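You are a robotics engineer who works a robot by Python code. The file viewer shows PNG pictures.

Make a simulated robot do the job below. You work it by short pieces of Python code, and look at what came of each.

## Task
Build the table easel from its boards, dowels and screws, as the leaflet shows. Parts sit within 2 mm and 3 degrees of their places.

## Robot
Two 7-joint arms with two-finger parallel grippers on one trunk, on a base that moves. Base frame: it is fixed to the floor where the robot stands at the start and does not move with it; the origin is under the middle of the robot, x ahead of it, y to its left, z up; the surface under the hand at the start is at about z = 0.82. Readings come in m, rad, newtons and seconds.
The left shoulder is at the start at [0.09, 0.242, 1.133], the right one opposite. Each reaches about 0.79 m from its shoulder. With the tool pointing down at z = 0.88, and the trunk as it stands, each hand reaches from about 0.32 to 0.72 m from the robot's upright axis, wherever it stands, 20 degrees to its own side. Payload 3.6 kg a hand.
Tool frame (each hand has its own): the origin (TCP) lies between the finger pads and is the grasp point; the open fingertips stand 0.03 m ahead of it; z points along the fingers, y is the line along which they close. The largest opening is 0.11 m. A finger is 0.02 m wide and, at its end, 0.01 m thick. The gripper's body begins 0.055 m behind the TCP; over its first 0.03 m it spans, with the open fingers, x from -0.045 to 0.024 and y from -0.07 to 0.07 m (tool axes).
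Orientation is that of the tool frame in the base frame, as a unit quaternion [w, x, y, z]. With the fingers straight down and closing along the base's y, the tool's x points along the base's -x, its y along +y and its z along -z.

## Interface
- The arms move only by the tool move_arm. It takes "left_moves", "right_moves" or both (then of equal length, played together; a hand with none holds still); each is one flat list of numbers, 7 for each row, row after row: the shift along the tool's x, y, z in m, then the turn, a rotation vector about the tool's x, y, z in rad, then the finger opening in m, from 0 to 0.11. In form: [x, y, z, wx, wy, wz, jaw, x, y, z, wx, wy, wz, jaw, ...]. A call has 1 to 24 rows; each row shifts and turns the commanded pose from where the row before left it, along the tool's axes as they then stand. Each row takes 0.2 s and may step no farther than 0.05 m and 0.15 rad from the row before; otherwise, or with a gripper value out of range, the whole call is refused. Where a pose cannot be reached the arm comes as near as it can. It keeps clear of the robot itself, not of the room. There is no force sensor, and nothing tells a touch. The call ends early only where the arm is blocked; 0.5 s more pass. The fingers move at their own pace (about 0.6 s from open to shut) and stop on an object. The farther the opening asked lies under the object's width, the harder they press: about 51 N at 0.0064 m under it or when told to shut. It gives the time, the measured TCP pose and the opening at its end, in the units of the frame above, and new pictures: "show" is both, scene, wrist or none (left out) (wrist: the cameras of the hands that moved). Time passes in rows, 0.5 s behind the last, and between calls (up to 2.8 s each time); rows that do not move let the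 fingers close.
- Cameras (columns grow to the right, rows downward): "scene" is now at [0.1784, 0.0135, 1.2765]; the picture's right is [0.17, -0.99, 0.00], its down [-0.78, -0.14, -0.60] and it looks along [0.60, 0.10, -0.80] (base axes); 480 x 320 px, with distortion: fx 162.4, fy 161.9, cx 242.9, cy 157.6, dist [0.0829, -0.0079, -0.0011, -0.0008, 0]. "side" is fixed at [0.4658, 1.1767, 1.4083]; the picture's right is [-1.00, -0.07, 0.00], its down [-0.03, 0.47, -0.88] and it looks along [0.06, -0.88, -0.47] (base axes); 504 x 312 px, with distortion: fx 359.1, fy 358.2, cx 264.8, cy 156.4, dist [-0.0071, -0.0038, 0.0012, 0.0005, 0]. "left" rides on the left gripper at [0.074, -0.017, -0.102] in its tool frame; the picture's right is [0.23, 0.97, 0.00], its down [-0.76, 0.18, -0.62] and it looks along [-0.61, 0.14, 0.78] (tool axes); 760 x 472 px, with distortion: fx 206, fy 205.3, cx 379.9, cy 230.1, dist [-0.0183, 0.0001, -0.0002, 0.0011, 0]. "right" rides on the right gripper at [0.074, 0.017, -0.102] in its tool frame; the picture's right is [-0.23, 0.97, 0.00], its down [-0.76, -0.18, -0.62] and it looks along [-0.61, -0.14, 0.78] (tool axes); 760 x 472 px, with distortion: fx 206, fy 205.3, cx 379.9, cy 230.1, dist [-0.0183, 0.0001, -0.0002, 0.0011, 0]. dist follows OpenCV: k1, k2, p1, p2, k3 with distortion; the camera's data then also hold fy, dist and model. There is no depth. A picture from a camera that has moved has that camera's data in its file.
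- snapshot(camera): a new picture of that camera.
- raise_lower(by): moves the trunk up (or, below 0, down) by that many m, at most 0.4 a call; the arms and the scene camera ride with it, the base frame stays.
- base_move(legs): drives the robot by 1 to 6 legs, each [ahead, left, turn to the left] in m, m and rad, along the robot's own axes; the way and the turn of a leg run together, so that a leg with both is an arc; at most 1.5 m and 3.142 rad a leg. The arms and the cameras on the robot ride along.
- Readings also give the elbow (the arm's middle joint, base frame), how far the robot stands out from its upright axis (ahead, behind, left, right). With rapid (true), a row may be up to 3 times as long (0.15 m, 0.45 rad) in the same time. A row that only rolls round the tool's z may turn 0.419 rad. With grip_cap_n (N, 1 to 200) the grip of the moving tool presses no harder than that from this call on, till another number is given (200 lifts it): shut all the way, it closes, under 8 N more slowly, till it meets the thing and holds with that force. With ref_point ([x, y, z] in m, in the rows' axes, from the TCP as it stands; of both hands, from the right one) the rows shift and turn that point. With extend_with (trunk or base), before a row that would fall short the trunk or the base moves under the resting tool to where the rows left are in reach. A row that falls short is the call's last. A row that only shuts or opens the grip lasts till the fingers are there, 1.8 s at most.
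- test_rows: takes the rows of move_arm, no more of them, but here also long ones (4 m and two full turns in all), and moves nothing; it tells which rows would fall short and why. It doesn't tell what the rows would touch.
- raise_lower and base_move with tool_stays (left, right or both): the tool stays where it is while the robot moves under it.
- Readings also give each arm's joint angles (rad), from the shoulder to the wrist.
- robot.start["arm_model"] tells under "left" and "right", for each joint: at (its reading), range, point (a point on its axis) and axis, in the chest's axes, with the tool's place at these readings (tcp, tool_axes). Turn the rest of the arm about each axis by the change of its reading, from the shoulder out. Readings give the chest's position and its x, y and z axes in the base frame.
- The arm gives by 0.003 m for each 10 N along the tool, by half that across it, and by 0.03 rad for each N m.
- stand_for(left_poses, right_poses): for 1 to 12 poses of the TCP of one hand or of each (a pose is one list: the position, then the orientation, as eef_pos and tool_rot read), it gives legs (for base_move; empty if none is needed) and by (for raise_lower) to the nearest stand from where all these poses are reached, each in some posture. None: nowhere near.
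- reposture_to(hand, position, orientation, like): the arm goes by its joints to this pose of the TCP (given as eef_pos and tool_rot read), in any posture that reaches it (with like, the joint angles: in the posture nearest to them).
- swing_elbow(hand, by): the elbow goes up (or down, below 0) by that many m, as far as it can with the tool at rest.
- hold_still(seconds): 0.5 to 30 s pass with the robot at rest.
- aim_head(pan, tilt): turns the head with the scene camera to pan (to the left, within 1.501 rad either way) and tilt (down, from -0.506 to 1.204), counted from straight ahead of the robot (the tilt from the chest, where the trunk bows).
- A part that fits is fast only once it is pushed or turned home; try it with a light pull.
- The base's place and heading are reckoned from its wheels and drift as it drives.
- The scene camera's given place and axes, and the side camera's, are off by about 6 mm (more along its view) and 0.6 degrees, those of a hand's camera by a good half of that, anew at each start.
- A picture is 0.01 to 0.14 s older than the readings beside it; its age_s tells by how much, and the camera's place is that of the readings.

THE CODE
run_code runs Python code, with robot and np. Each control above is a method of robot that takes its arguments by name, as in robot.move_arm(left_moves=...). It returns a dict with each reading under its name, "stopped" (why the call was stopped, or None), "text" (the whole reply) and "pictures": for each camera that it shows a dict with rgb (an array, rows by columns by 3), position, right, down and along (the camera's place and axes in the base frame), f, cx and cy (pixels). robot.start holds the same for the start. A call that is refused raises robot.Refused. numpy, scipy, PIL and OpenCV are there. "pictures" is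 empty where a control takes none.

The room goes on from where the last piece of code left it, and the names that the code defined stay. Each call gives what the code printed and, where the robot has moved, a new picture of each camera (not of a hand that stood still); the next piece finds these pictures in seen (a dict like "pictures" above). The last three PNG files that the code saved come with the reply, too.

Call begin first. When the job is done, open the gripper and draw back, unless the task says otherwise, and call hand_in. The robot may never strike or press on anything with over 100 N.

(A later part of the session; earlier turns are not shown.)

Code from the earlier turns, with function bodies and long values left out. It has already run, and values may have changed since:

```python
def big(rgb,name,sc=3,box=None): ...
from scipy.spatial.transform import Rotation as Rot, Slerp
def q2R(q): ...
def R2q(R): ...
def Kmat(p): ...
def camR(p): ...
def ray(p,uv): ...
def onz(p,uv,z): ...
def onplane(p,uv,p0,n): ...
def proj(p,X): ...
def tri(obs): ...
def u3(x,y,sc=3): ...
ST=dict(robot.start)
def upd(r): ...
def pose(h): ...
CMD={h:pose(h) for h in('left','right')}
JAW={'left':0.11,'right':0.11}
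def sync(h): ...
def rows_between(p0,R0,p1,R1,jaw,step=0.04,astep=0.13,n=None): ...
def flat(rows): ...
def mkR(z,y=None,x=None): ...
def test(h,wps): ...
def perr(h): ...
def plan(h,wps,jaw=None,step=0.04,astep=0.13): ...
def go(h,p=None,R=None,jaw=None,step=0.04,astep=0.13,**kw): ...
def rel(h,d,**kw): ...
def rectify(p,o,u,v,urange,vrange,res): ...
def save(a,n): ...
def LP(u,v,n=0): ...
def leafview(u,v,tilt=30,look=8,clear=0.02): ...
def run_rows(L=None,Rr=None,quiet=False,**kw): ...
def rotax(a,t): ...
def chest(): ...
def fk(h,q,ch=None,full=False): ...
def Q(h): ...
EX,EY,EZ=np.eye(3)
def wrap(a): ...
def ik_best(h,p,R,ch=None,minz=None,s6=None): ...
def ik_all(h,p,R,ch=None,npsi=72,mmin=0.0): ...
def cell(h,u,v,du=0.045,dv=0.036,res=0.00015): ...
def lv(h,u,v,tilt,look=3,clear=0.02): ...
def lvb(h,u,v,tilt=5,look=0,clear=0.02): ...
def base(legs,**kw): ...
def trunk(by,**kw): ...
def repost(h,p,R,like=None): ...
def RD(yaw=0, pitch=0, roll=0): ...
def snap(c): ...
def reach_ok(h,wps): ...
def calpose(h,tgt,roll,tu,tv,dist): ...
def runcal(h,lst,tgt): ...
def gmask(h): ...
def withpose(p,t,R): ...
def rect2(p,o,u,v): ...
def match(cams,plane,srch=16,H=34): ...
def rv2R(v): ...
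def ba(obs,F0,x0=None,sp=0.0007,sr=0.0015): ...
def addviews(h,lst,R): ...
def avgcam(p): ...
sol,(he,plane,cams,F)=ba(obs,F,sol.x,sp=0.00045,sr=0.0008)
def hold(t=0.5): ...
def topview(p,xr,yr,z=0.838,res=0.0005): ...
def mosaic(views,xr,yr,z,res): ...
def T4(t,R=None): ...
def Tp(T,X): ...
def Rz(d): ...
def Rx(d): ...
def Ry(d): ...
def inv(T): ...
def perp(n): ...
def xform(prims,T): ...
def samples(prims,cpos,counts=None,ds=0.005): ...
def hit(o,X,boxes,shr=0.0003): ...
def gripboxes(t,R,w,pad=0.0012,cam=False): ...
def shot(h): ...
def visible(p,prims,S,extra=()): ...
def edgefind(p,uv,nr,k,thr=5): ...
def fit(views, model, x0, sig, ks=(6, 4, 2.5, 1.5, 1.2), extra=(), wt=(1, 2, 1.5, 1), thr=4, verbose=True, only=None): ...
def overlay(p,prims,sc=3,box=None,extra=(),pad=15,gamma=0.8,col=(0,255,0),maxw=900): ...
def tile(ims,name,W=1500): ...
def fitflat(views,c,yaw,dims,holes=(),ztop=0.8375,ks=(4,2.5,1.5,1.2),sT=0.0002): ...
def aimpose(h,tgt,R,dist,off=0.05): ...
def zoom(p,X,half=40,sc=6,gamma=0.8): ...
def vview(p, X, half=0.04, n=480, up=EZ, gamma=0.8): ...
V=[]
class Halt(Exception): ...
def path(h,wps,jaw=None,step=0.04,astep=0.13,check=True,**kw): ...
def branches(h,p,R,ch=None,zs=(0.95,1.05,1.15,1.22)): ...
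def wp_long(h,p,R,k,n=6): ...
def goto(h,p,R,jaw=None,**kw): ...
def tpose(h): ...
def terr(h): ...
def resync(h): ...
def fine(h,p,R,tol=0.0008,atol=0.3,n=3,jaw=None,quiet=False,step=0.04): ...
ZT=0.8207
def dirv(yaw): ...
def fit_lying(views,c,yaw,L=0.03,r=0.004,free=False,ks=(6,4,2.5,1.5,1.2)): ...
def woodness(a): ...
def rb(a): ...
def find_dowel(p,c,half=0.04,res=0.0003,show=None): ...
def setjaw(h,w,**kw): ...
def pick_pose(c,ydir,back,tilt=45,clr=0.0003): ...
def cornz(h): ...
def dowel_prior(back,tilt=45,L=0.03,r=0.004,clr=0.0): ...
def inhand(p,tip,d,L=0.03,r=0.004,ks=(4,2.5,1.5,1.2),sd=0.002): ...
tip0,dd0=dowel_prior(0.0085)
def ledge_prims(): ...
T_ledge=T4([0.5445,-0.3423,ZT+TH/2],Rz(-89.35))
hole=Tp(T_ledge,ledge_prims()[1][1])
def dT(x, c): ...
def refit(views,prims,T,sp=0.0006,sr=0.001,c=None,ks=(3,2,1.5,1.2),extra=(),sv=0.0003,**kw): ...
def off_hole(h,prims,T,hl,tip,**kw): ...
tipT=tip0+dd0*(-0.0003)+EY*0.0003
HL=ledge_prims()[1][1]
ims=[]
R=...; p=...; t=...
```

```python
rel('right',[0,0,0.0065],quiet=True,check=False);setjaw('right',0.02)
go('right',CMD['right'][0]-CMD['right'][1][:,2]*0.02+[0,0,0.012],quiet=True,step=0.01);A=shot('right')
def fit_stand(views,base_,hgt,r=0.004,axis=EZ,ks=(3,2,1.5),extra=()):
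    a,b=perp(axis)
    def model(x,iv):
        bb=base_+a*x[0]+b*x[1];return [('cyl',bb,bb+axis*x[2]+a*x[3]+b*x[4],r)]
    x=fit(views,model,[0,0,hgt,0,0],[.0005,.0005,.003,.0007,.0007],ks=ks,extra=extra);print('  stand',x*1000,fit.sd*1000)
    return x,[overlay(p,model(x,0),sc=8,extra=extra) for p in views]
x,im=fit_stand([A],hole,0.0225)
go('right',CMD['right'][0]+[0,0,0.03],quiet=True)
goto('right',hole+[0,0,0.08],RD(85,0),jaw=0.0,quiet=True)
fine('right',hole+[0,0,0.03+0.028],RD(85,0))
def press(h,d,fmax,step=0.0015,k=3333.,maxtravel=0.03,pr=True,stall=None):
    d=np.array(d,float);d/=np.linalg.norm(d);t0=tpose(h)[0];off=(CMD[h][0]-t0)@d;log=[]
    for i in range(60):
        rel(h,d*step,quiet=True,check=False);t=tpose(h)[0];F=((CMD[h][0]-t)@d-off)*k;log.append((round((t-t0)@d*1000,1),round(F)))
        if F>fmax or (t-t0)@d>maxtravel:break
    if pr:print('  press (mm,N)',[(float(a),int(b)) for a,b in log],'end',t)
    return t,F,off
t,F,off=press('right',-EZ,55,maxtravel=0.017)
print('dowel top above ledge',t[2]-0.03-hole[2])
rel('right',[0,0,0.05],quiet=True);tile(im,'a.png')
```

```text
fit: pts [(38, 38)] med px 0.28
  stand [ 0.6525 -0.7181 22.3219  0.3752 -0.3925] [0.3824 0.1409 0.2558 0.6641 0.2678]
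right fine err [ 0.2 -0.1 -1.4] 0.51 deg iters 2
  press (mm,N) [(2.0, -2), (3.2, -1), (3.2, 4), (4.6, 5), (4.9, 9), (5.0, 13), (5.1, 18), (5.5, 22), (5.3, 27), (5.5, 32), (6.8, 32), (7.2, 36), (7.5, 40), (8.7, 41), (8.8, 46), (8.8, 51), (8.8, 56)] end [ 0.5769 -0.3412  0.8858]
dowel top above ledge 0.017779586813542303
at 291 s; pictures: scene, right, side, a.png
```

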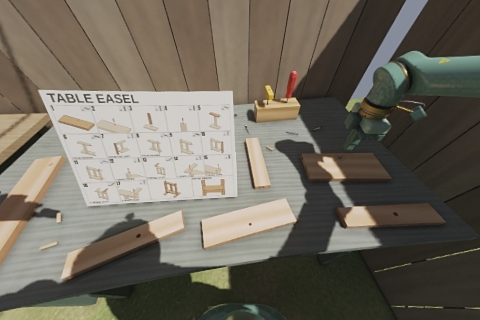

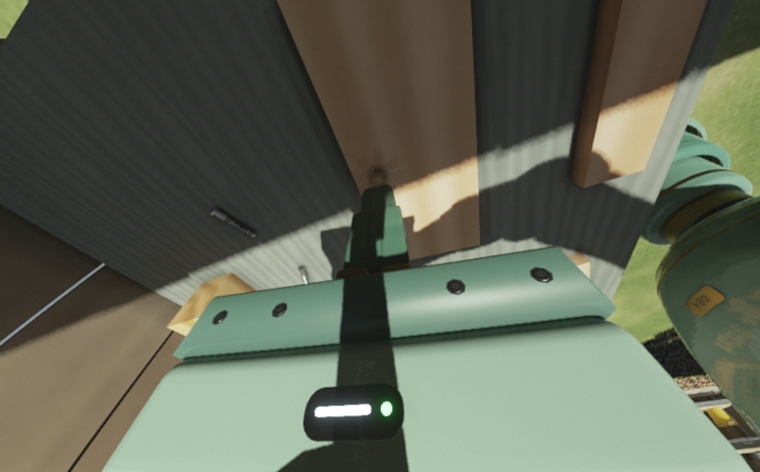

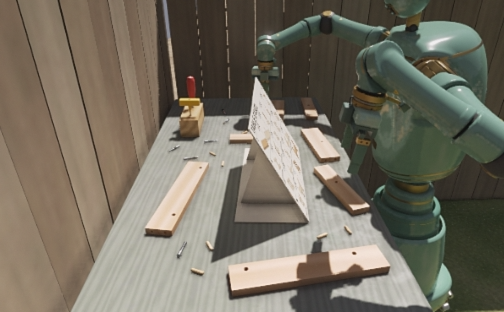

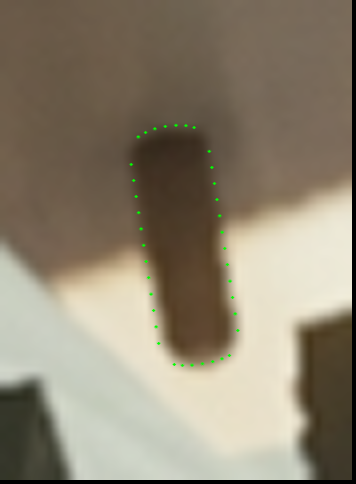

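```python
OBS={}
Rleaf=np.array([plane[1],plane[2],np.cross(plane[1],plane[2])]).T
OBS['leaflet']=[('box',T4(plane[0]+plane[1]*0.212+plane[2]*0.15,Rleaf),(0.428,0.306,0.006)),('box',T4([0.51,0.235,0.87],Rz(3)),(0.15,0.29,0.10)),('box',T4([0.53,0.235,0.97],Rz(3)),(0.06,0.29,0.12))]
Rt=Rz(6.7)
OBS['table']=[('box',T4(np.array([0.343,-0.570,ZT-0.02])+Rt@[0.33,0.645,0],Rt),(0.66,1.29,0.04))]
OBS['block']=[('box',T4([0.843,-0.152,0.858],Rt),(0.065,0.185,0.075))]
OBS['tools']=[('box',T4([0.85,-0.205,0.96],Rt),(0.04,0.04,0.125)),('box',T4([0.838,-0.11,0.925],Rt),(0.095,0.03,0.06))]
OBS['fenceR']=[('box',T4(np.array([0.2,-0.81,1.0])+Rt@[0,-0.05,0],Rt),(3,0.1,2))]
def boxdist(X,m):
    L=np.abs(Tp(inv(m[1]),X))-np.array(m[2])/2
    return np.linalg.norm(np.maximum(L,0),axis=1)+np.minimum(L.max(1),0)
def handpts(w):
    P=[]
    for sg in(-1,1):
        for x in(-.01,.01):
            for z in(0.03,0.01,-0.01,-0.035): P+=[[x,sg*w/2,z,0],[x,sg*(w/2+(0.01 if z>0 else 0.02)),z,0]]
    for x in(-0.045,-0.01,0.026):
        for y in(-0.075,-0.04,0,0.04,0.075):
            for z in(-0.055,-0.085,-0.12):P.append([x,y,z,0])
    P+=[[0.074,0,-0.112,0.032],[0,0,-0.14,0.045],[0,0,-0.19,0.058]]
    return np.array(P)
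def armpts(h,p,R,elb,w):
    H=handpts(w);X=p+H[:,:3]@R.T;r=H[:,3];lab=['hand']*len(X)
    if elb is not None:
        W=p-0.19*R[:,2];cp,cR=chest();S=cp+cR@np.array([0.0194,0.2417*(1 if h=='left' else -1),0])
        t=np.linspace(0,1,8)[:,None];X=np.vstack([X,elb+t*(W-elb),S+t*(elb-S)]);r=np.r_[r,0.06,[0.048]*7,[0.055]*8];lab+=['fore']*8+['upper']*8
    return X,r,lab
def clear_at(h,p,R,elb,w,skip=()):
    X,r,lab=armpts(h,p,R,elb,w);out={}
    for k,bs in OBS.items():
        if k in skip:continue
        d=np.min([boxdist(X,m) for m in bs if m[0]=='box'],0)-r
        if k=='table': d[:32]+=0.02
        i=d.argmin();out[k]=(float(d[i]),lab[i])
    return out
def clear_path(h,wps,skip=(),lim=0.03,w=None,pr=True):
    p0,R0=CMD[h];q=Q(h);worst={};w=JAW[h] if w is None else w
    for wp in wps:
        p1=p0 if wp[0] is None else np.array(wp[0],float);R1=R0 if len(wp)<2 or wp[1] is None else wp[1]
        rv=Rot.from_matrix(R0.T@R1).as_rotvec();n=max(1,int(np.linalg.norm(p1-p0)/0.03),int(np.linalg.norm(rv)/0.25))
        for t in np.arange(1,n+1)/n:
            p=p0+(p1-p0)*t;R=R0@rv2R(rv*t);o=ik_all(h,p,R,npsi=36);elb=None
            if o: b=min(o,key=lambda x:np.linalg.norm(x[1]-q)-0.5*min(x[0],0.5));q=b[1];elb=b[2]
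            for k,v in clear_at(h,p,R,elb,w,skip).items():
                if k not in worst or v[0]<worst[k][0]:worst[k]=(round(v[0],3),v[1],p.round(2).tolist())
        p0,R0=p1,R1
    near={k:v for k,v in worst.items() if v[0]<lim}
    if near and pr:print('  near',near)
    return min(v[0] for v in worst.values())
def clear_now(h,skip=()):
    print('  clear',h,{k:(round(v[0],3),v[1]) for k,v in clear_at(h,*pose(h),np.array(ST[h+'_elbow']),ST[h+'_width'],skip).items() if v[0]<0.08})
def goto(h,p,R,jaw=None,skip=(),safe=0.004,**kw):
    p=np.array(p,float);msgs=[]
    rv=Rot.from_matrix(CMD[h][1].T@R).as_rotvec()
    for k in (0,-1 if rv[2]>0 else 1):
        wps=[(p,R)] if k==0 else wp_long(h,p,R,k,12)
        ok,t=reach_ok(h,wps)
        if ok:
            c=clear_path(h,wps,skip,w=max(JAW[h],jaw or 0) if JAW[h]>0.012 else (jaw or 0.01),lim=0.015)
            if c<safe: msgs.append('clearance %.3f'%c);continue
            r=path(h,wps,jaw,check=False,**kw)
            if r['bad']: raise Halt('ended early')
            return r
        msgs.append(t[:160])
    raise Halt(msgs)
def fine(h,p,R,tol=0.001,atol=0.4,n=3,jaw=None,quiet=False,step=0.04,**kw):
    p=np.array(p,float)
    goto(h,p,R,jaw,quiet=True,step=step,**kw)
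    for i in range(n):
        t,Rm=tpose(h);e=np.linalg.norm(t-p);a=np.degrees(np.linalg.norm(Rot.from_matrix(Rm.T@R).as_rotvec()))
        if e<tol and a<atol:break
        if i==n-1:break
        CMD[h]=(t,Rm);go(h,p,R,quiet=True,check=False)
    if not quiet: print(h,'fine err',((t-p)*1000).round(1),'%.2f deg'%a,'iters',i)
    return t,Rm
# foot 1
FL=0.2395;FW=0.05
c=np.array([0.3767,-0.3891,ZT+0.03+0.003]);R=RD(94.8,0)
goto('right',[0.45,-0.38,0.94],R,jaw=0.075,quiet=True)
fine('right',c+[0,0,0.03],R);go('right',c,R,step=0.015);setjaw('right',0.0);print(ST['right_width'])
rel('right',[0,0,0.06],quiet=True)
R2=RD(186.7,0);c2=np.array([0.475,-0.518,c[2]])
goto('right',[0.44,-0.45,c[2]+0.06],RD(140,0),quiet=True);fine('right',c2+[0,0,0.015],R2);clear_now('right')
```

```text
right fine err [-0.   0.6 -0.7] 0.52 deg iters 2
right at [ 0.3777 -0.3888  0.8536] w 0.0755 err mm [ 1.   0.3 -0.1] deg [-0.42  0.39  0.14]
0.0495
right fine err [0.8 0.4 0. ] 0.29 deg iters 2
  clear right {'table': (0.037, 'hand')}
at 303 s; pictures: scene, right, side
```

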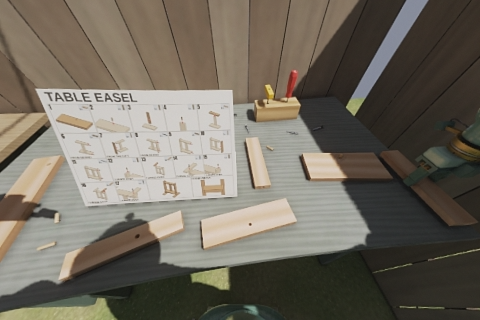

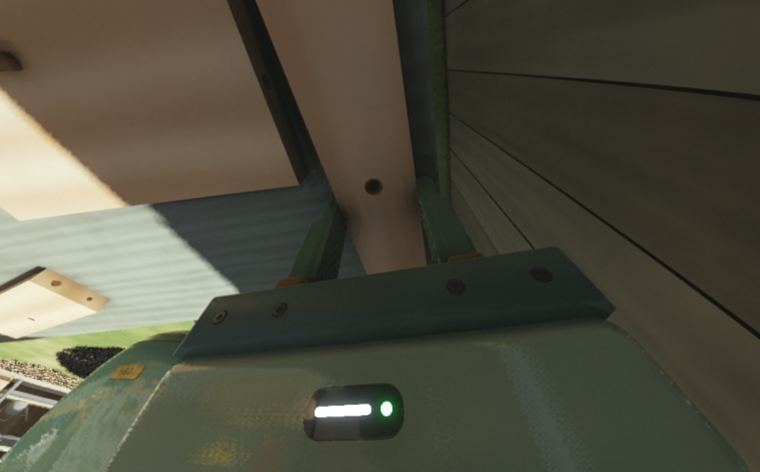

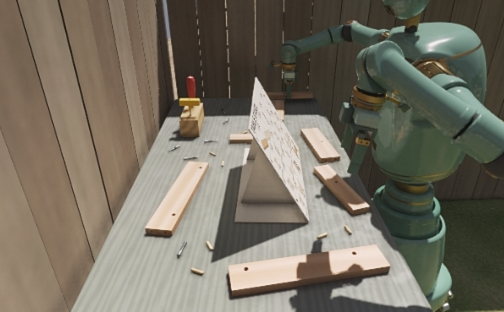

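```python
go('right',c2+[0,0,-0.0005],step=0.008,quiet=True);setjaw('right',0.066);rel('right',[0,0,0.1],quiet=True)
goto('right',[0.38,-0.36,1.08],RD(180,0),quiet=True)
def base_to(x,y,hd,**kw):
    bx,by,bh=ST['robot x, y, heading'];d=Rz(-np.degrees(bh))@np.array([x-bx,y-by,0]);legs=[]
    turn=float(wrap(np.radians(hd)-bh))
    if np.linalg.norm(d)>0.003:legs.append([float(d[0]),float(d[1]),0.0])
    if abs(turn)>0.01:legs.append([0.0,0.0,turn])
    r=base(legs,**kw)
    for h in('left','right'):resync(h)
    return r
goto('left',[0.25,0.45,1.12],RD(0,0),quiet=True)
base_to(0.07,0.04,18);clear_now('left');clear_now('right');print(ST['stands out'])
```

```text
Traceback (most recent call last):
  File "code49", line 12, in <module>
    goto('left',[0.25,0.45,1.12],RD(0,0),quiet=True)
    ~~~~^^^^^^^^^^^^^^^^^^^^^^^^^^^^^^^^^^^^^^^^^^^^
  File "code48", line 66, in goto
    raise Halt(msgs)
Halt: ['left hand would fall short: row 1 (row 1: joint 1, 6 at its end (1 is at the shoulder); short by 0.027 m and 0.052 rad; another posture of the arm reaches the l', 'left hand would fall short: row 3, 4, 5, 6, 7, 8, 9, 10, 11, 12, 13, 14, 15, 18, 19, 20, 21, 22, 23, 24 (row 3: joint 6, 7 at its end (1 is at the shoulder); sh']
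at 307 s; pictures: scene, right, side
```

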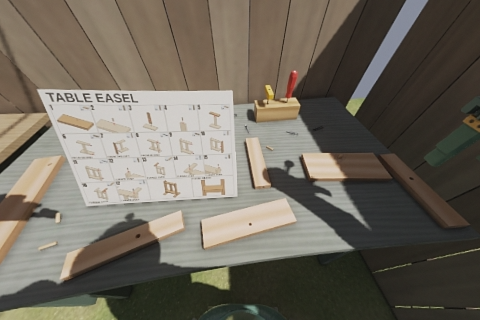

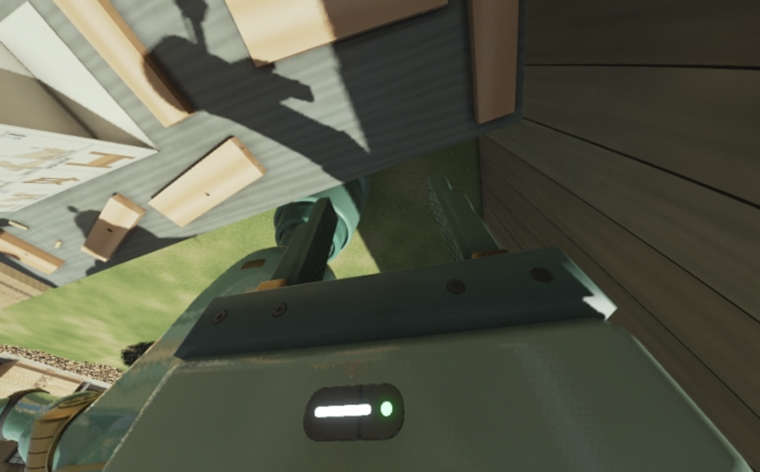

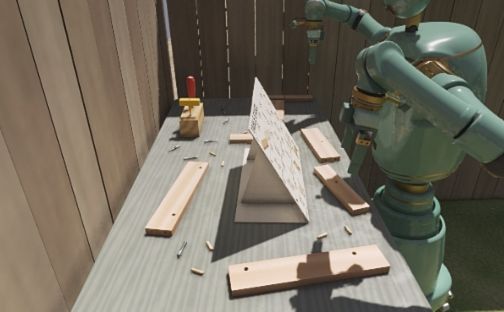

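```python
print(Q('left'),ST['left_elbow'])
goto('left',[0.26,0.6,1.05],RD(10,10),quiet=True)
branches('left',[0.28,0.58,1.1],RD(90,0))
```

```text
[-0.731  1.318  1.442  2.274 -2.374  2.426  2.695] [0.0592, 0.5512, 1.1009]
  s6 1 mg 0.58 [2.01 0.17 1.22 1.81 0.45 2.27 1.84] elb [0.38 0.32 1.22]
  s6 1 mg 0.52 [ 1.17  2.04 -0.74  1.81 -2.04  2.22 -2.45] elb [0.   0.53 1.22]
  s6 1 mg 0.50 [2.4  0.1  1.52 1.81 0.44 1.71 2.32] elb [0.34 0.3  1.32]
  s6 1 mg 0.22 [ 0.72  2.34 -0.71  1.81 -1.45  1.68 -2.36] elb [0.01 0.48 1.32]
  s6 -1 mg 0.58 [ 2.01  0.17  1.22  1.81 -1.06 -2.27  0.33] elb [0.38 0.32 1.22]
  s6 -1 mg 0.50 [ 2.4   0.1   1.52  1.81 -1.66 -1.71  0.22] elb [0.34 0.3  1.32]
  s6 -1 mg 0.20 [ 0.96  2.16 -0.7   1.81  2.66 -1.98  2.07] elb [0.   0.51 1.26]
  s6 -1 mg 0.18 [ 2.79  0.13  1.82  1.81 -2.21 -1.33  0.4 ] elb [0.26 0.31 1.39]
at 308 s; pictures: scene, left, side
```

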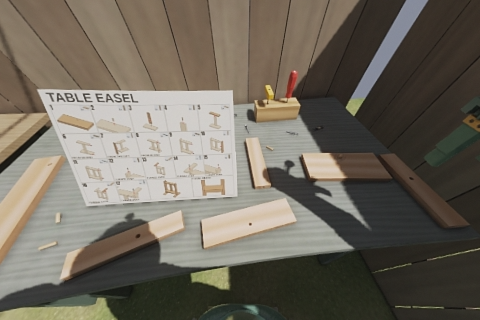

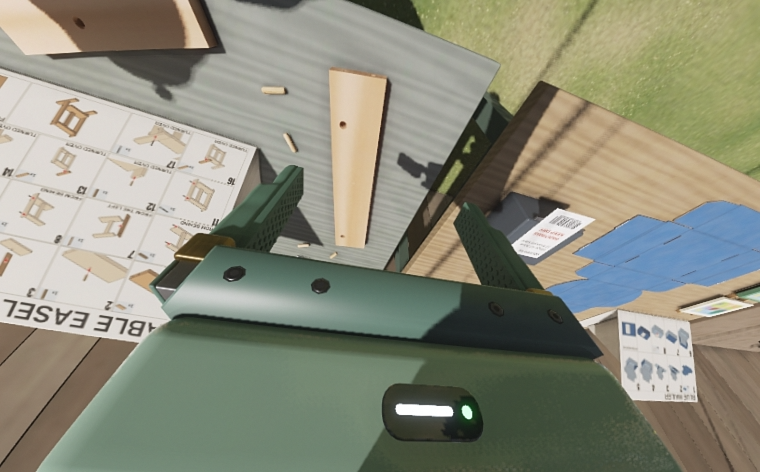

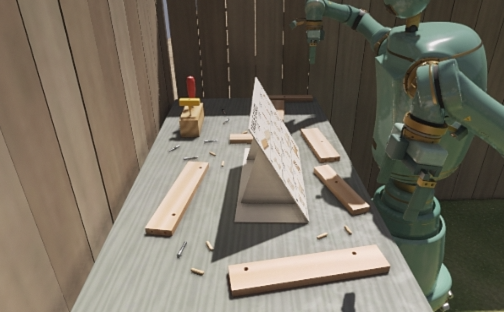

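```python
repost('left',[0.28,0.58,1.12],RD(-90,0),[1.5,1.8,-1.0,1.81,-2.04,2.22,0.7]);print(ST['left_elbow'])
base_to(0.07,0.04,18);clear_now('left');clear_now('right');print(ST['stands out'])
```

```text
left repost None {} [-1.175  1.318  1.827  1.808 -2.815  2.871  0.26 ] err [ 1.6  0.7 -1.1] [-0.16  0.16  0.08]
[0.0285, 0.5492, 1.1734]
base [0.0735, 0.0362, 0.317] None {}
  clear left {}
  clear right {}
[0.479, 0.31, 0.683, 0.608]
at 315 s; pictures: scene, right, left, side
```

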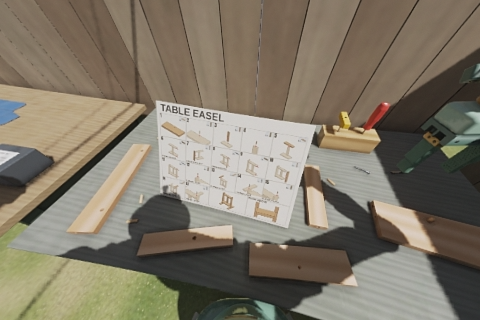

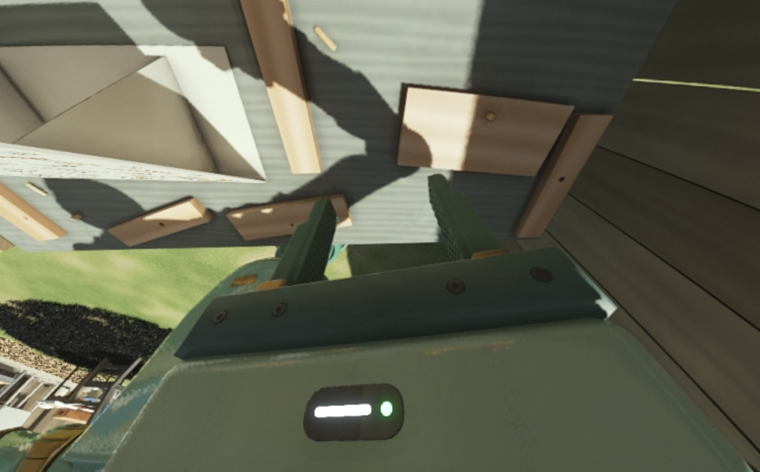

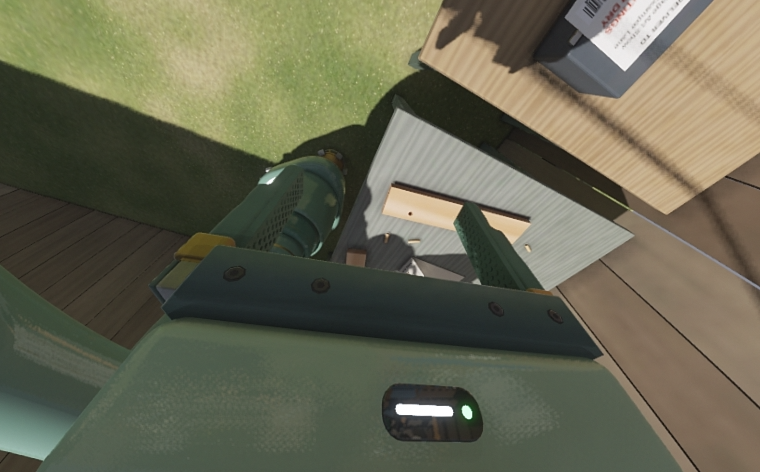

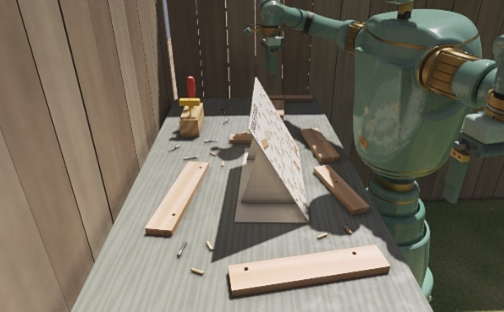

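```python
goto('right',[0.6,-0.2,1.02],RD(180,0),jaw=0.03,quiet=True)
goto('right',[0.72,-0.1,0.98],RD(210,-20),quiet=True);F1=shot('right');clear_now('right');print(Q('right'),ST['right_elbow'])
goto('right',[0.74,0.0,0.95],RD(225,-30),quiet=True);F2=shot('right');clear_now('right');print(Q('right'),ST['right_elbow'])
save(mosaic([F1,F2],(0.58,0.95),(-0.38,0.25),ZT+0.004,0.00045),'a.png')
```

```text
clear right {'tools': (0.042, 'hand')}
[ 1.532  1.028 -1.363  1.686 -2.278  1.566 -0.005] [0.4765, -0.3521, 1.1493]
  clear right {'leaflet': (0.07, 'hand'), 'block': (0.067, 'hand'), 'tools': (0.047, 'hand')}
[ 1.442  0.838 -1.356  1.573 -2.253  1.258 -0.065] [0.5027, -0.3014, 1.1193]
at 319 s; pictures: scene, right, side, a.png
```

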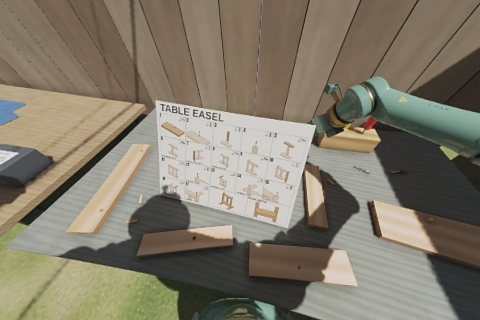

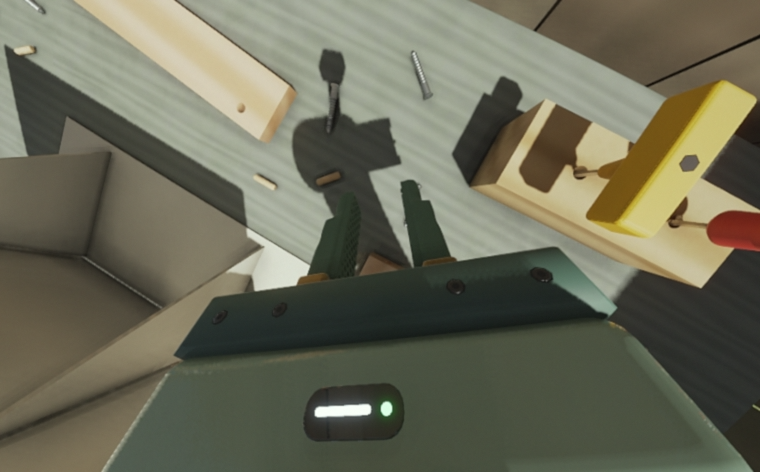

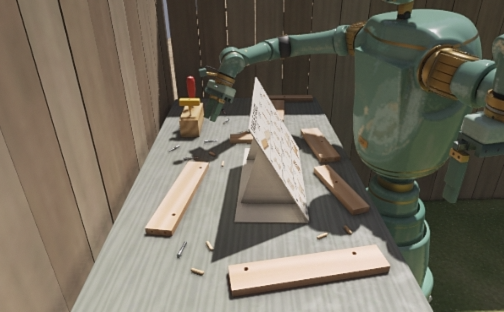

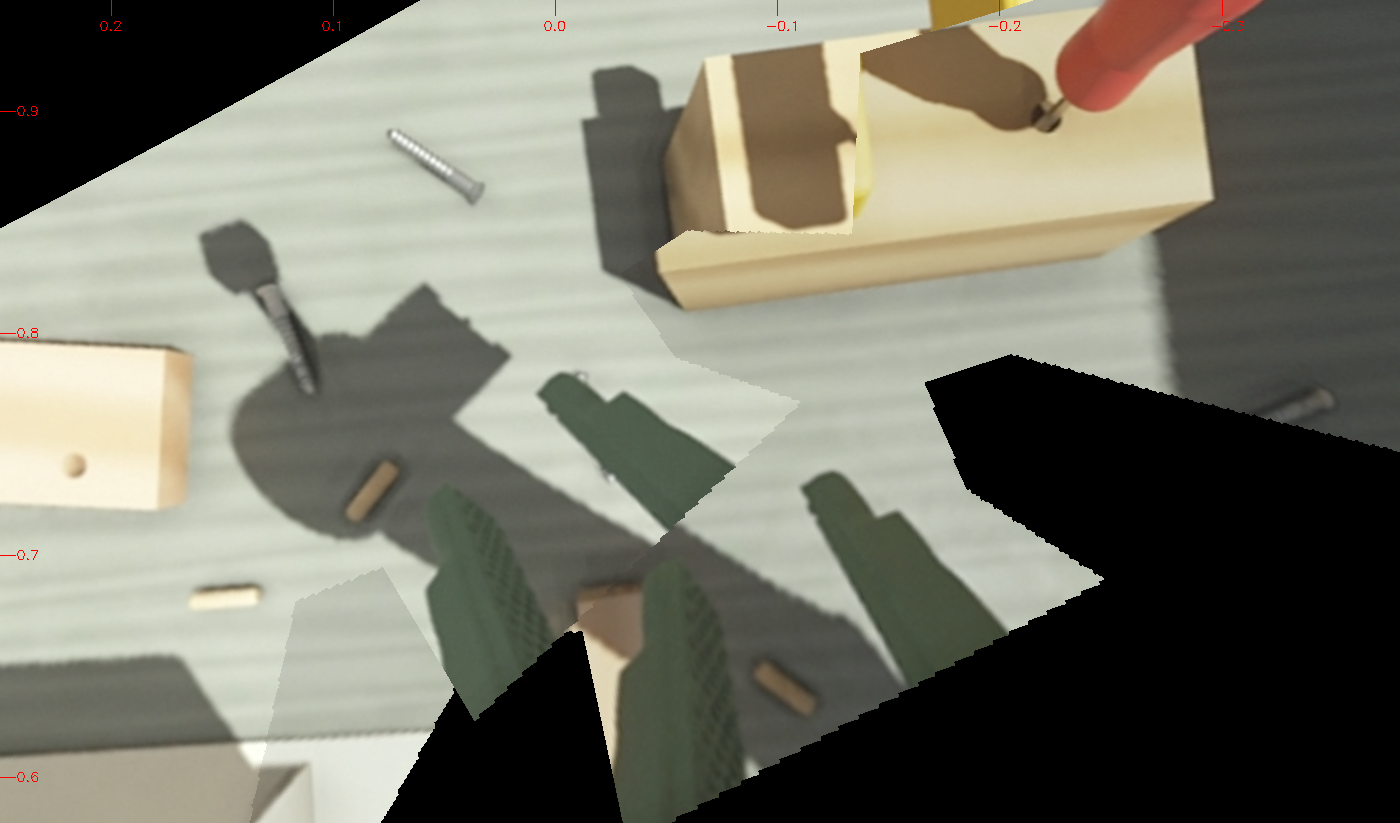

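```python
TO=np.array([0.343,-0.570,0])
def slot(a,b): return TO+Rt@np.array([a,b,0])
def touch_down(h,p,R,clr=0.0002):
    go(h,p,R,step=0.006,quiet=True,check=False);dz=cornz(h)-clr
    if dz>0.0005 or dz<-0.0015: rel(h,[0,0,-dz],quiet=True,check=False)
def pick_lying(h,c,ydir,tilt=30,back=0.0,dowel=False,jaw=0.026,up=0.06,skip=(),safe=0.004):
    p,R=pick_pose(c,ydir,back,tilt)
    goto(h,p+[0,0,up],R,jaw=jaw,quiet=True,skip=skip,safe=safe)
    fine(h,p+[0,0,0.014],R,tol=0.0015,atol=1,n=2,quiet=True,skip=skip,safe=safe);A=shot(h)
    if dowel:
        f=find_dowel(A,c,half=0.03)
        if f is not None and 24<f[2]<36:
            yd=f[1] if abs(wrap(np.radians(f[1]-ydir)))<np.pi/2 else f[1]-180
            print('  dowel',f);p,R=pick_pose(f[0],yd,back,tilt);c=f[0]
        else: print('  dowel not refound',f)
    touch_down(h,p,R);setjaw(h,0.0);w=ST[h+'_width'];pick_lying.shot=shot(h)
    rel(h,[0,0,up],step=0.015,quiet=True,check=False);print('  picked, width',w,ST[h+'_width'])
    if not 0.003<ST[h+'_width']<0.011: raise Halt('bad grip')
    B=shot(h);t,Rm=B['T'];return [zoom(A,[c[0],c[1],ZT+0.004],45,4),zoom(B,t+Rm@[0,0,0.03],45,4)]
def place_lying(h,c,ydir,tilt=30,back=0.0,up=0.06,jaw=0.022):
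    p,R=pick_pose(c,ydir,back,tilt)
    goto(h,p+[0,0,up],R,quiet=True);fine(h,p+[0,0,0.01],R,tol=0.002,atol=1,n=2,quiet=True)
    touch_down(h,p,R,0.0004);setjaw(h,0.012);setjaw(h,jaw);rel(h,[0,0,up],step=0.015,quiet=True,check=False)
    return [zoom(shot(h),[c[0],c[1],ZT+0.004],45,4)]
ims=pick_lying('right',[0.877,0.055],55.3,tilt=40,back=0.004);clear_now('right')
tile(ims,'a.png')
```

```text
near {'tools': (0.012, 'hand', [0.84, 0.03, 0.92])}
Traceback (most recent call last):
  File "code53", line 26, in <module>
    ims=pick_lying('right',[0.877,0.055],55.3,tilt=40,back=0.004);clear_now('right')
  File "code53", line 10, in pick_lying
    fine(h,p+[0,0,0.014],R,tol=0.0015,atol=1,n=2,quiet=True,skip=skip,safe=safe);A=shot(h)
    ~~~~^^^^^^^^^^^^^^^^^^^^^^^^^^^^^^^^^^^^^^^^^^^^^^^^^^^^^^^^^^^^^^^^^^^^^^^^
  File "code48", line 69, in fine
    goto(h,p,R,jaw,quiet=True,step=step,**kw)
    ~~~~^^^^^^^^^^^^^^^^^^^^^^^^^^^^^^^^^^^^^
  File "code48", line 66, in goto
    raise Halt(msgs)
Halt: ['right hand would fall short: row 1 (row 1: the arm is stretched; short by 0.023 m and 0.0 rad; the last pose is in reach with the trunk moved by -0.1 m; with ex', 'right hand would fall short: row 15, 16, 17, 18, 19, 20, 21, 22, 23, 24 (row 15: the arm is stretched; short by 0.003 m and 0.209 rad; the last pose is in reach']
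at 321 s; pictures: scene, right, side
```

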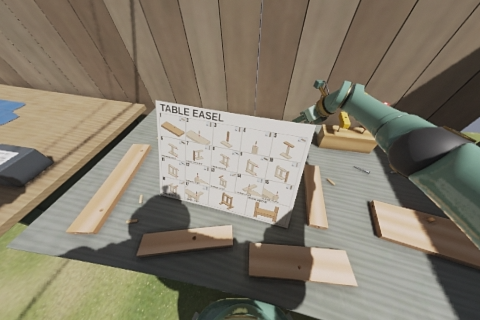

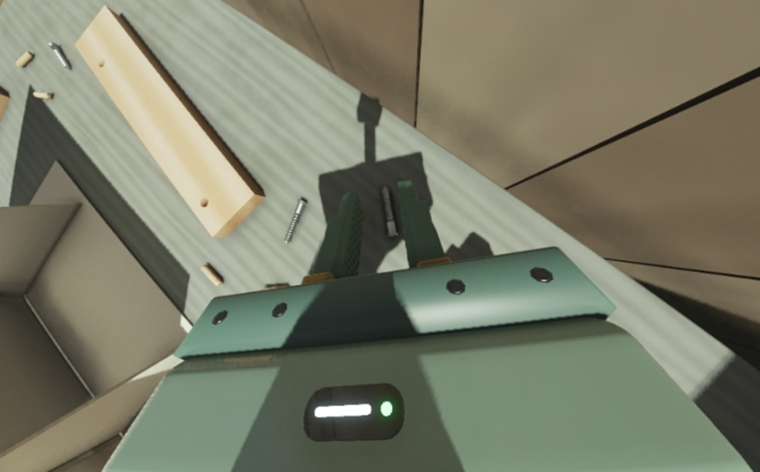

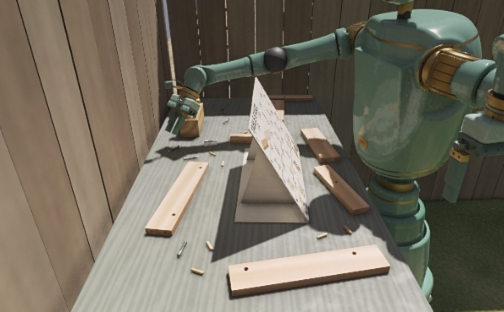

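```python
A=shot('right');save(mosaic([A],(0.82,0.93),(0.0,0.11),ZT+0.004,0.0002),'b.png')
rel('right',[-0.03,0,0.01],quiet=True)
ims=pick_lying('right',[0.877,0.055],36,tilt=45,back=0.003,jaw=0.03);clear_now('right')
tile(ims,'a.png')
```

```text
near {'block': (-0.004, 'hand', [0.86, 0.04, 0.86]), 'tools': (0.013, 'hand', [0.86, 0.04, 0.86])}
Traceback (most recent call last):
  File "code54", line 4, in <module>
    ims=pick_lying('right',[0.877,0.055],36,tilt=45,back=0.003,jaw=0.03);clear_now('right')
  File "code53", line 10, in pick_lying
    fine(h,p+[0,0,0.014],R,tol=0.0015,atol=1,n=2,quiet=True,skip=skip,safe=safe);A=shot(h)
    ~~~~^^^^^^^^^^^^^^^^^^^^^^^^^^^^^^^^^^^^^^^^^^^^^^^^^^^^^^^^^^^^^^^^^^^^^^^^
  File "code48", line 69, in fine
    goto(h,p,R,jaw,quiet=True,step=step,**kw)
    ~~~~^^^^^^^^^^^^^^^^^^^^^^^^^^^^^^^^^^^^^
  File "code48", line 66, in goto
    raise Halt(msgs)
Halt: ['clearance -0.004', 'right hand would fall short: row 14, 15, 16, 17, 18, 19, 20, 21, 22, 23, 24 (row 14: joint 5, 7 at its end (1 is at the shoulder); short by 0.001 m and 0.07 rad']
at 323 s; pictures: scene, right, side, b.png
```

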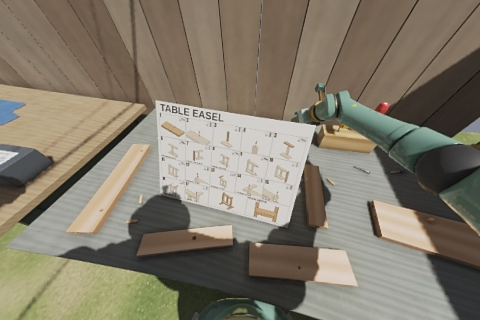

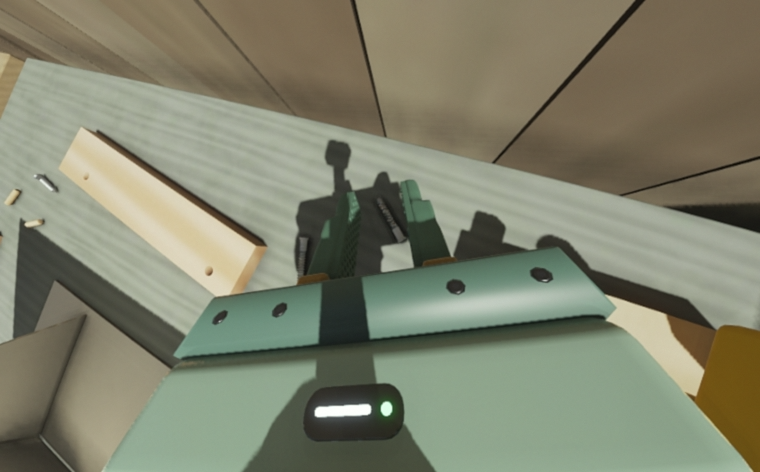

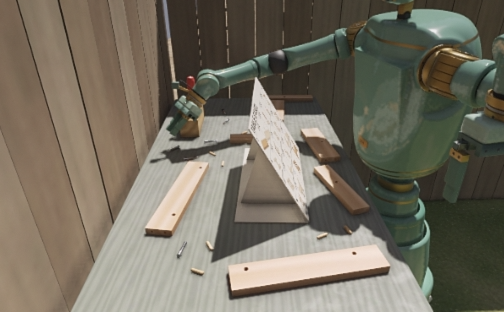

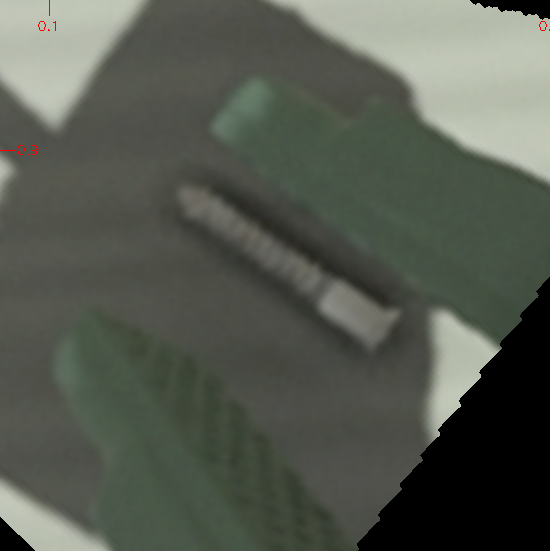

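```python
def model(x,iv): return [('box',T4([x[0],x[1],ZT+x[5]/2],Rz(x[2])),(x[3],x[4],x[5]))]
x=fit([F1,F2],model,[0.853,-0.143,6.7,0.065,0.185,0.075],[.02,.02,3,.01,.01,.01],ks=(16,10,6,3,2));print(x)
tile([overlay(p,model(x,0),maxw=700) for p in(F1,F2)],'a.png');BLK=x
OBS['block']=model(x,0)
print('key top',tri([(F2,(689,162.5)),(V[1],(447,122))]))
for yd in(10,18,26,34):
    for tl in(30,38,45):
        p,R=pick_pose([0.877+0.003,0.055+0.005],yd,0,tl);b=ik_best('right',p,R,s6=1)
        print(yd,tl,b and round(b[0],2),{k:round(v[0],3) for k,v in clear_at('right',p,R,b and b[2],0.03).items() if v[0]<0.06})
```

```text
fit: pts [(138, 145), (120, 136)] med px 0.14
[ 0.8576 -0.148   7.5418  0.07    0.1903  0.0701]
key top (array([ 0.8508, -0.1076,  0.9547]), [0.0006, 0.0006])
10 30 None {'table': 0.02, 'block': 0.03}
10 38 0.42 {'leaflet': 0.025, 'table': 0.02, 'block': 0.03}
10 45 0.57 {'leaflet': 0.04, 'table': 0.02, 'block': 0.03}
18 30 None {'table': 0.02, 'block': 0.021, 'tools': 0.055}
18 38 0.46 {'leaflet': 0.038, 'table': 0.02, 'block': 0.016, 'tools': 0.052}
18 45 0.64 {'leaflet': 0.057, 'table': 0.02, 'block': 0.016, 'tools': 0.05}
26 30 None {'table': 0.02, 'block': 0.014, 'tools': 0.043}
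26 38 0.44 {'leaflet': 0.048, 'table': 0.02, 'block': 0.006, 'tools': 0.038}
26 45 0.68 {'table': 0.02, 'block': 0.003, 'tools': 0.035}
34 30 None {'table': 0.02, 'block': 0.008, 'tools': 0.034}
34 38 0.32 {'leaflet': 0.049, 'table': 0.02, 'block': -0.001, 'tools': 0.027}
34 45 0.61 {'table': 0.02, 'block': -0.006, 'tools': 0.022}
at 323 s; pictures: a.png
```

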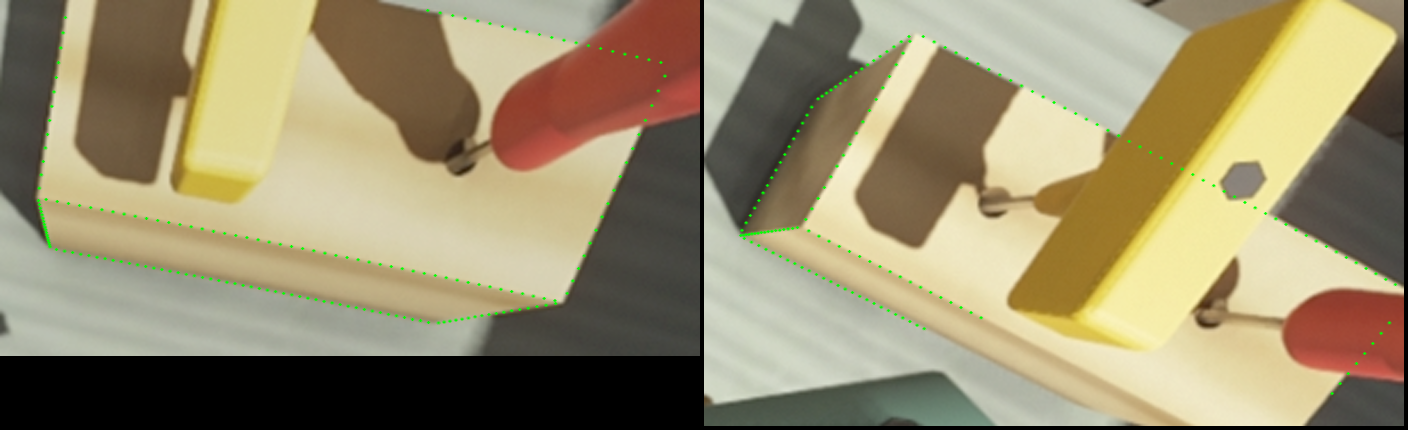

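```python
OBS['tools']=[('box',T4([0.865,-0.2,0.96],Rt),(0.04,0.04,0.125)),('box',T4([0.851,-0.108,0.925],Rt),(0.095,0.03,0.06))]
ims=pick_lying('right',[0.880,0.059],19,tilt=42,back=0.0,jaw=0.036);clear_now('right')
tile(ims,'a.png')
```

```text
near {'block': (0.014, 'hand', [0.87, 0.05, 0.86])}
  picked, width 0.005 0.0043
  clear right {'leaflet': (0.065, 'fore'), 'table': (0.079, 'hand'), 'block': (0.032, 'hand'), 'tools': (0.049, 'hand')}
at 327 s; pictures: scene, right, side, a.png
```

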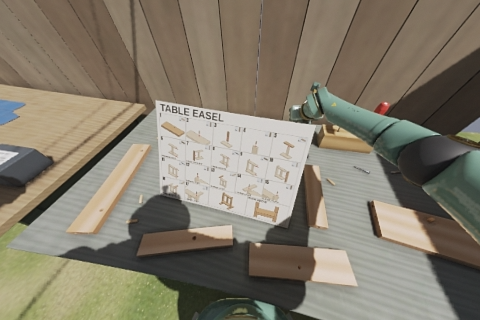

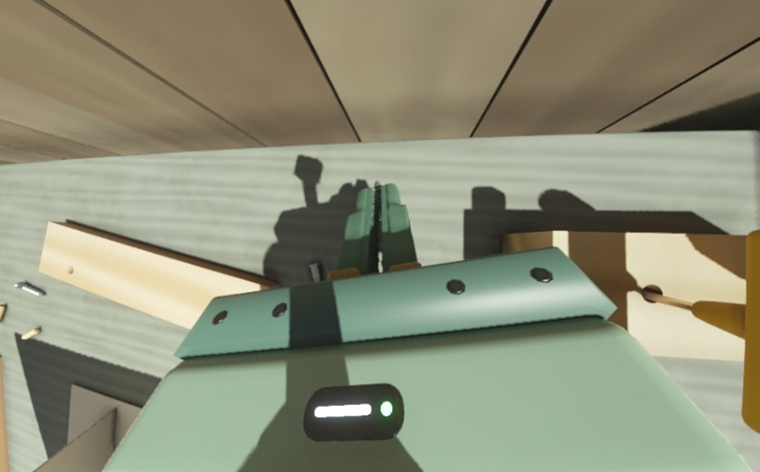

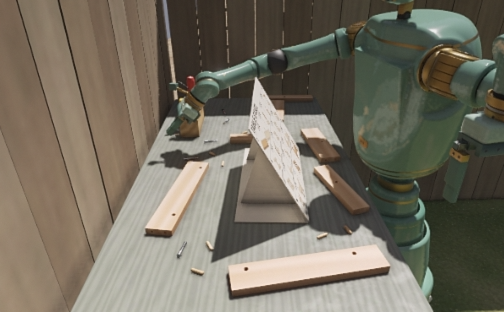

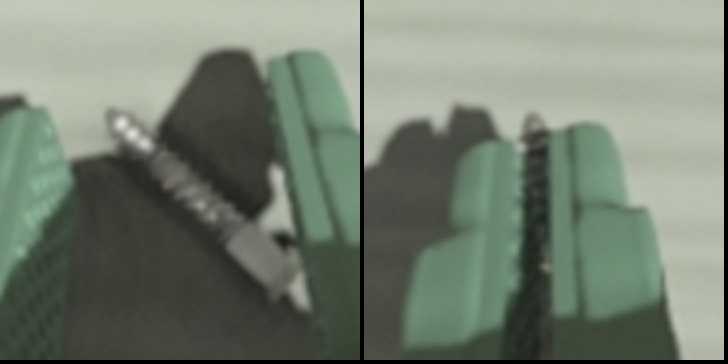

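```python
def retreat(h,ps,**kw):
    for p in ps: goto(h,p,CMD[h][1],quiet=True,**kw)
retreat('right',[[0.76,0.02,0.93],[0.66,-0.17,0.95]])
goto('right',[0.52,-0.36,0.95],RD(240,-40),quiet=True)
SLOT={}
ims=place_lying('right',slot(0.045,0.115),96.7,42,0.0);SLOT['s1']=slot(0.045,0.115);clear_now('right');print(Q('right'),ST['right_elbow'])
tile(ims,'a.png')
```

```text
clear right {'table': (0.078, 'hand')}
[ 1.325  2.107 -1.922  1.534 -1.133  1.63  -2.859] [0.1853, -0.4758, 1.2247]
at 338 s; pictures: scene, right, side, a.png
```

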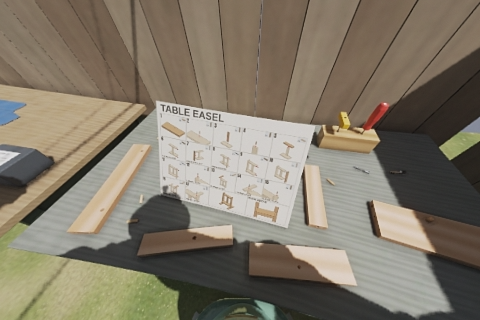

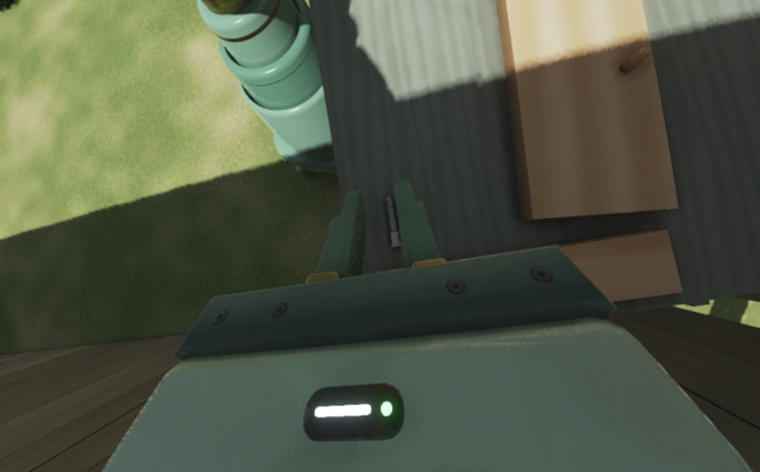

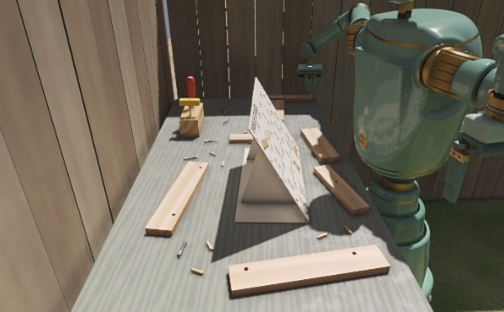

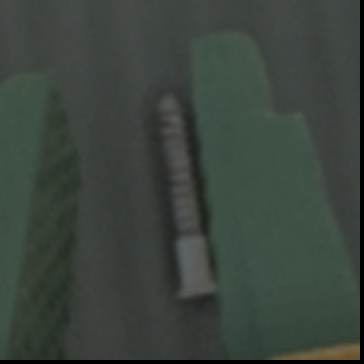

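```python
OBS['dowel1']=[('box',T4(hole+[0.008,0.004,0.009]),(0.015,0.015,0.018))]
ims=[]
goto('right',[0.5,-0.38,0.97],RD(240,-30),quiet=True)
goto('right',[0.66,-0.17,0.96],RD(204,-30),quiet=True)
ims+=pick_lying('right',[0.799,0.121],24,tilt=33,back=0.0);clear_now('right')
retreat('right',[[0.74,0.0,0.94],[0.64,-0.18,0.96]])
goto('right',[0.48,-0.36,0.96],RD(140,-30),quiet=True)
ims+=place_lying('right',slot(0.078,0.115),276.7,33,0.0);SLOT['s2']=slot(0.078,0.115);print(Q('right'),ST['right_elbow'])
tile(ims,'a.png')
goto('right',[0.48,-0.36,0.96],RD(140,-30),quiet=True)
goto('right',[0.66,-0.17,0.96],RD(195,-25),quiet=True)
ims+=pick_lying('right',[0.759,-0.0185],15,tilt=25,back=0.0);clear_now('right')
retreat('right',[[0.64,-0.18,0.96]])
goto('right',[0.48,-0.36,0.96],RD(140,-25),quiet=True)
ims+=place_lying('right',slot(0.045,0.18),276.7,25,0.0);SLOT['s3']=slot(0.045,0.18)
tile(ims,'a.png')
```

```text
near {'leaflet': (0.012, 'fore', [0.79, 0.12, 0.91])}
  picked, width 0.0051 0.0051
  clear right {'leaflet': (0.014, 'fore')}
Traceback (most recent call last):
  File "code58", line 8, in <module>
    goto('right',[0.48,-0.36,0.96],RD(140,-30),quiet=True)
    ~~~~^^^^^^^^^^^^^^^^^^^^^^^^^^^^^^^^^^^^^^^^^^^^^^^^^^
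  File "code48", line 66, in goto
    raise Halt(msgs)
Halt: ['right hand would fall short: row 3 (row 3: joint 4 at its end (1 is at the shoulder); short by 0.044 m and 0.209 rad; the last pose is in reach with the trunk m', 'right hand would fall short: row 20, 21, 22, 23, 24 (row 20: joint 4, 7 at its end (1 is at the shoulder); short by 0.006 m and 0.105 rad; the last pose is in r']
at 351 s; pictures: scene, right, side
```

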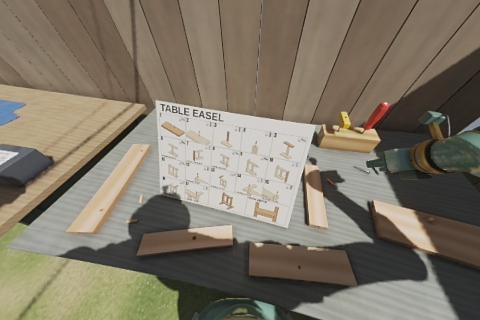

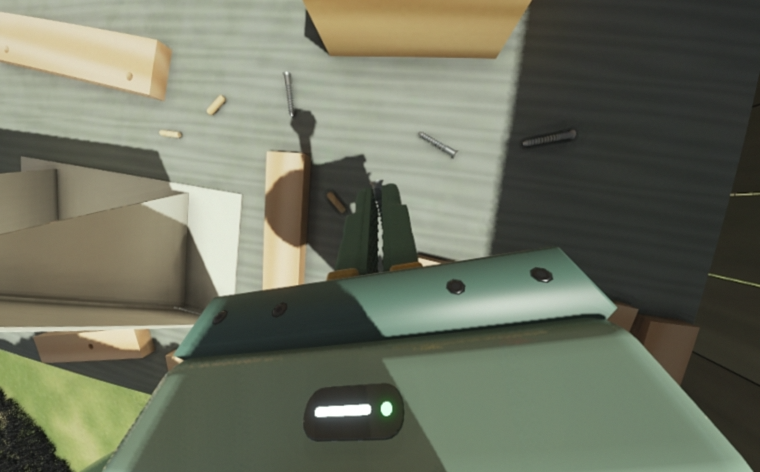

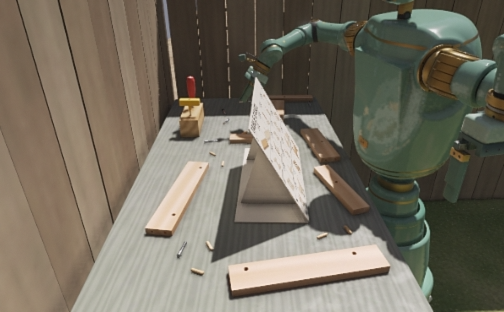

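```python
for a,b in[(0.078,0.115),(0.045,0.18),(0.078,0.18),(0.078,0.245)]:
    for up in(0,0.03):
        for tl in (33,0):
            p,R=pick_pose(slot(a,b),276.7,0,tl);bb=ik_best('right',p+[0,0,up],R,s6=1);print(a,b,up,tl,bb and (round(bb[0],2),bb[1].round(2)))
```

```text
0.078 0.115 0 33 (0.19, array([-0.68,  0.53,  0.7 ,  2.32,  2.62,  2.21,  0.82]))
0.078 0.115 0 0 (0.5, array([ 1.05,  0.2 ,  1.75,  2.02,  1.35,  2.29, -1.26]))
0.078 0.115 0.03 33 (0.13, array([-0.79,  0.65,  0.78,  2.39,  2.72,  2.27,  0.9 ]))
0.078 0.115 0.03 0 (0.45, array([ 2.23,  0.59,  2.04,  2.06,  1.26,  0.84, -0.95]))
0.045 0.18 0 33 None
0.045 0.18 0 0 (0.23, array([ 2.13,  0.56,  2.18,  2.28,  1.66,  0.85, -1.33]))
0.045 0.18 0.03 33 None
0.045 0.18 0.03 0 (0.18, array([ 2.27,  0.54,  2.08,  2.33,  1.56,  0.8 , -1.27]))
0.078 0.18 0 33 (0.05, array([-0.95,  0.99,  0.5 ,  2.46,  2.81,  2.2 ,  1.51]))
0.078 0.18 0 0 (0.28, array([ 2.17,  0.52,  2.22,  2.23,  1.61,  0.76, -1.15]))
0.078 0.18 0.03 33 None
0.078 0.18 0.03 0 (0.24, array([ 2.29,  0.49,  2.14,  2.27,  1.5 ,  0.72, -1.08]))
0.078 0.245 0 33 None
0.078 0.245 0 0 (0.11, array([ 2.19,  0.42,  2.36,  2.41,  1.91,  0.72, -1.33]))
0.078 0.245 0.03 33 None
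0.078 0.245 0.03 0 (0.05, array([ 2.33,  0.39,  2.28,  2.46,  1.82,  0.65, -1.26]))
at 351 s; pictures: none, as the robot has not moved
```

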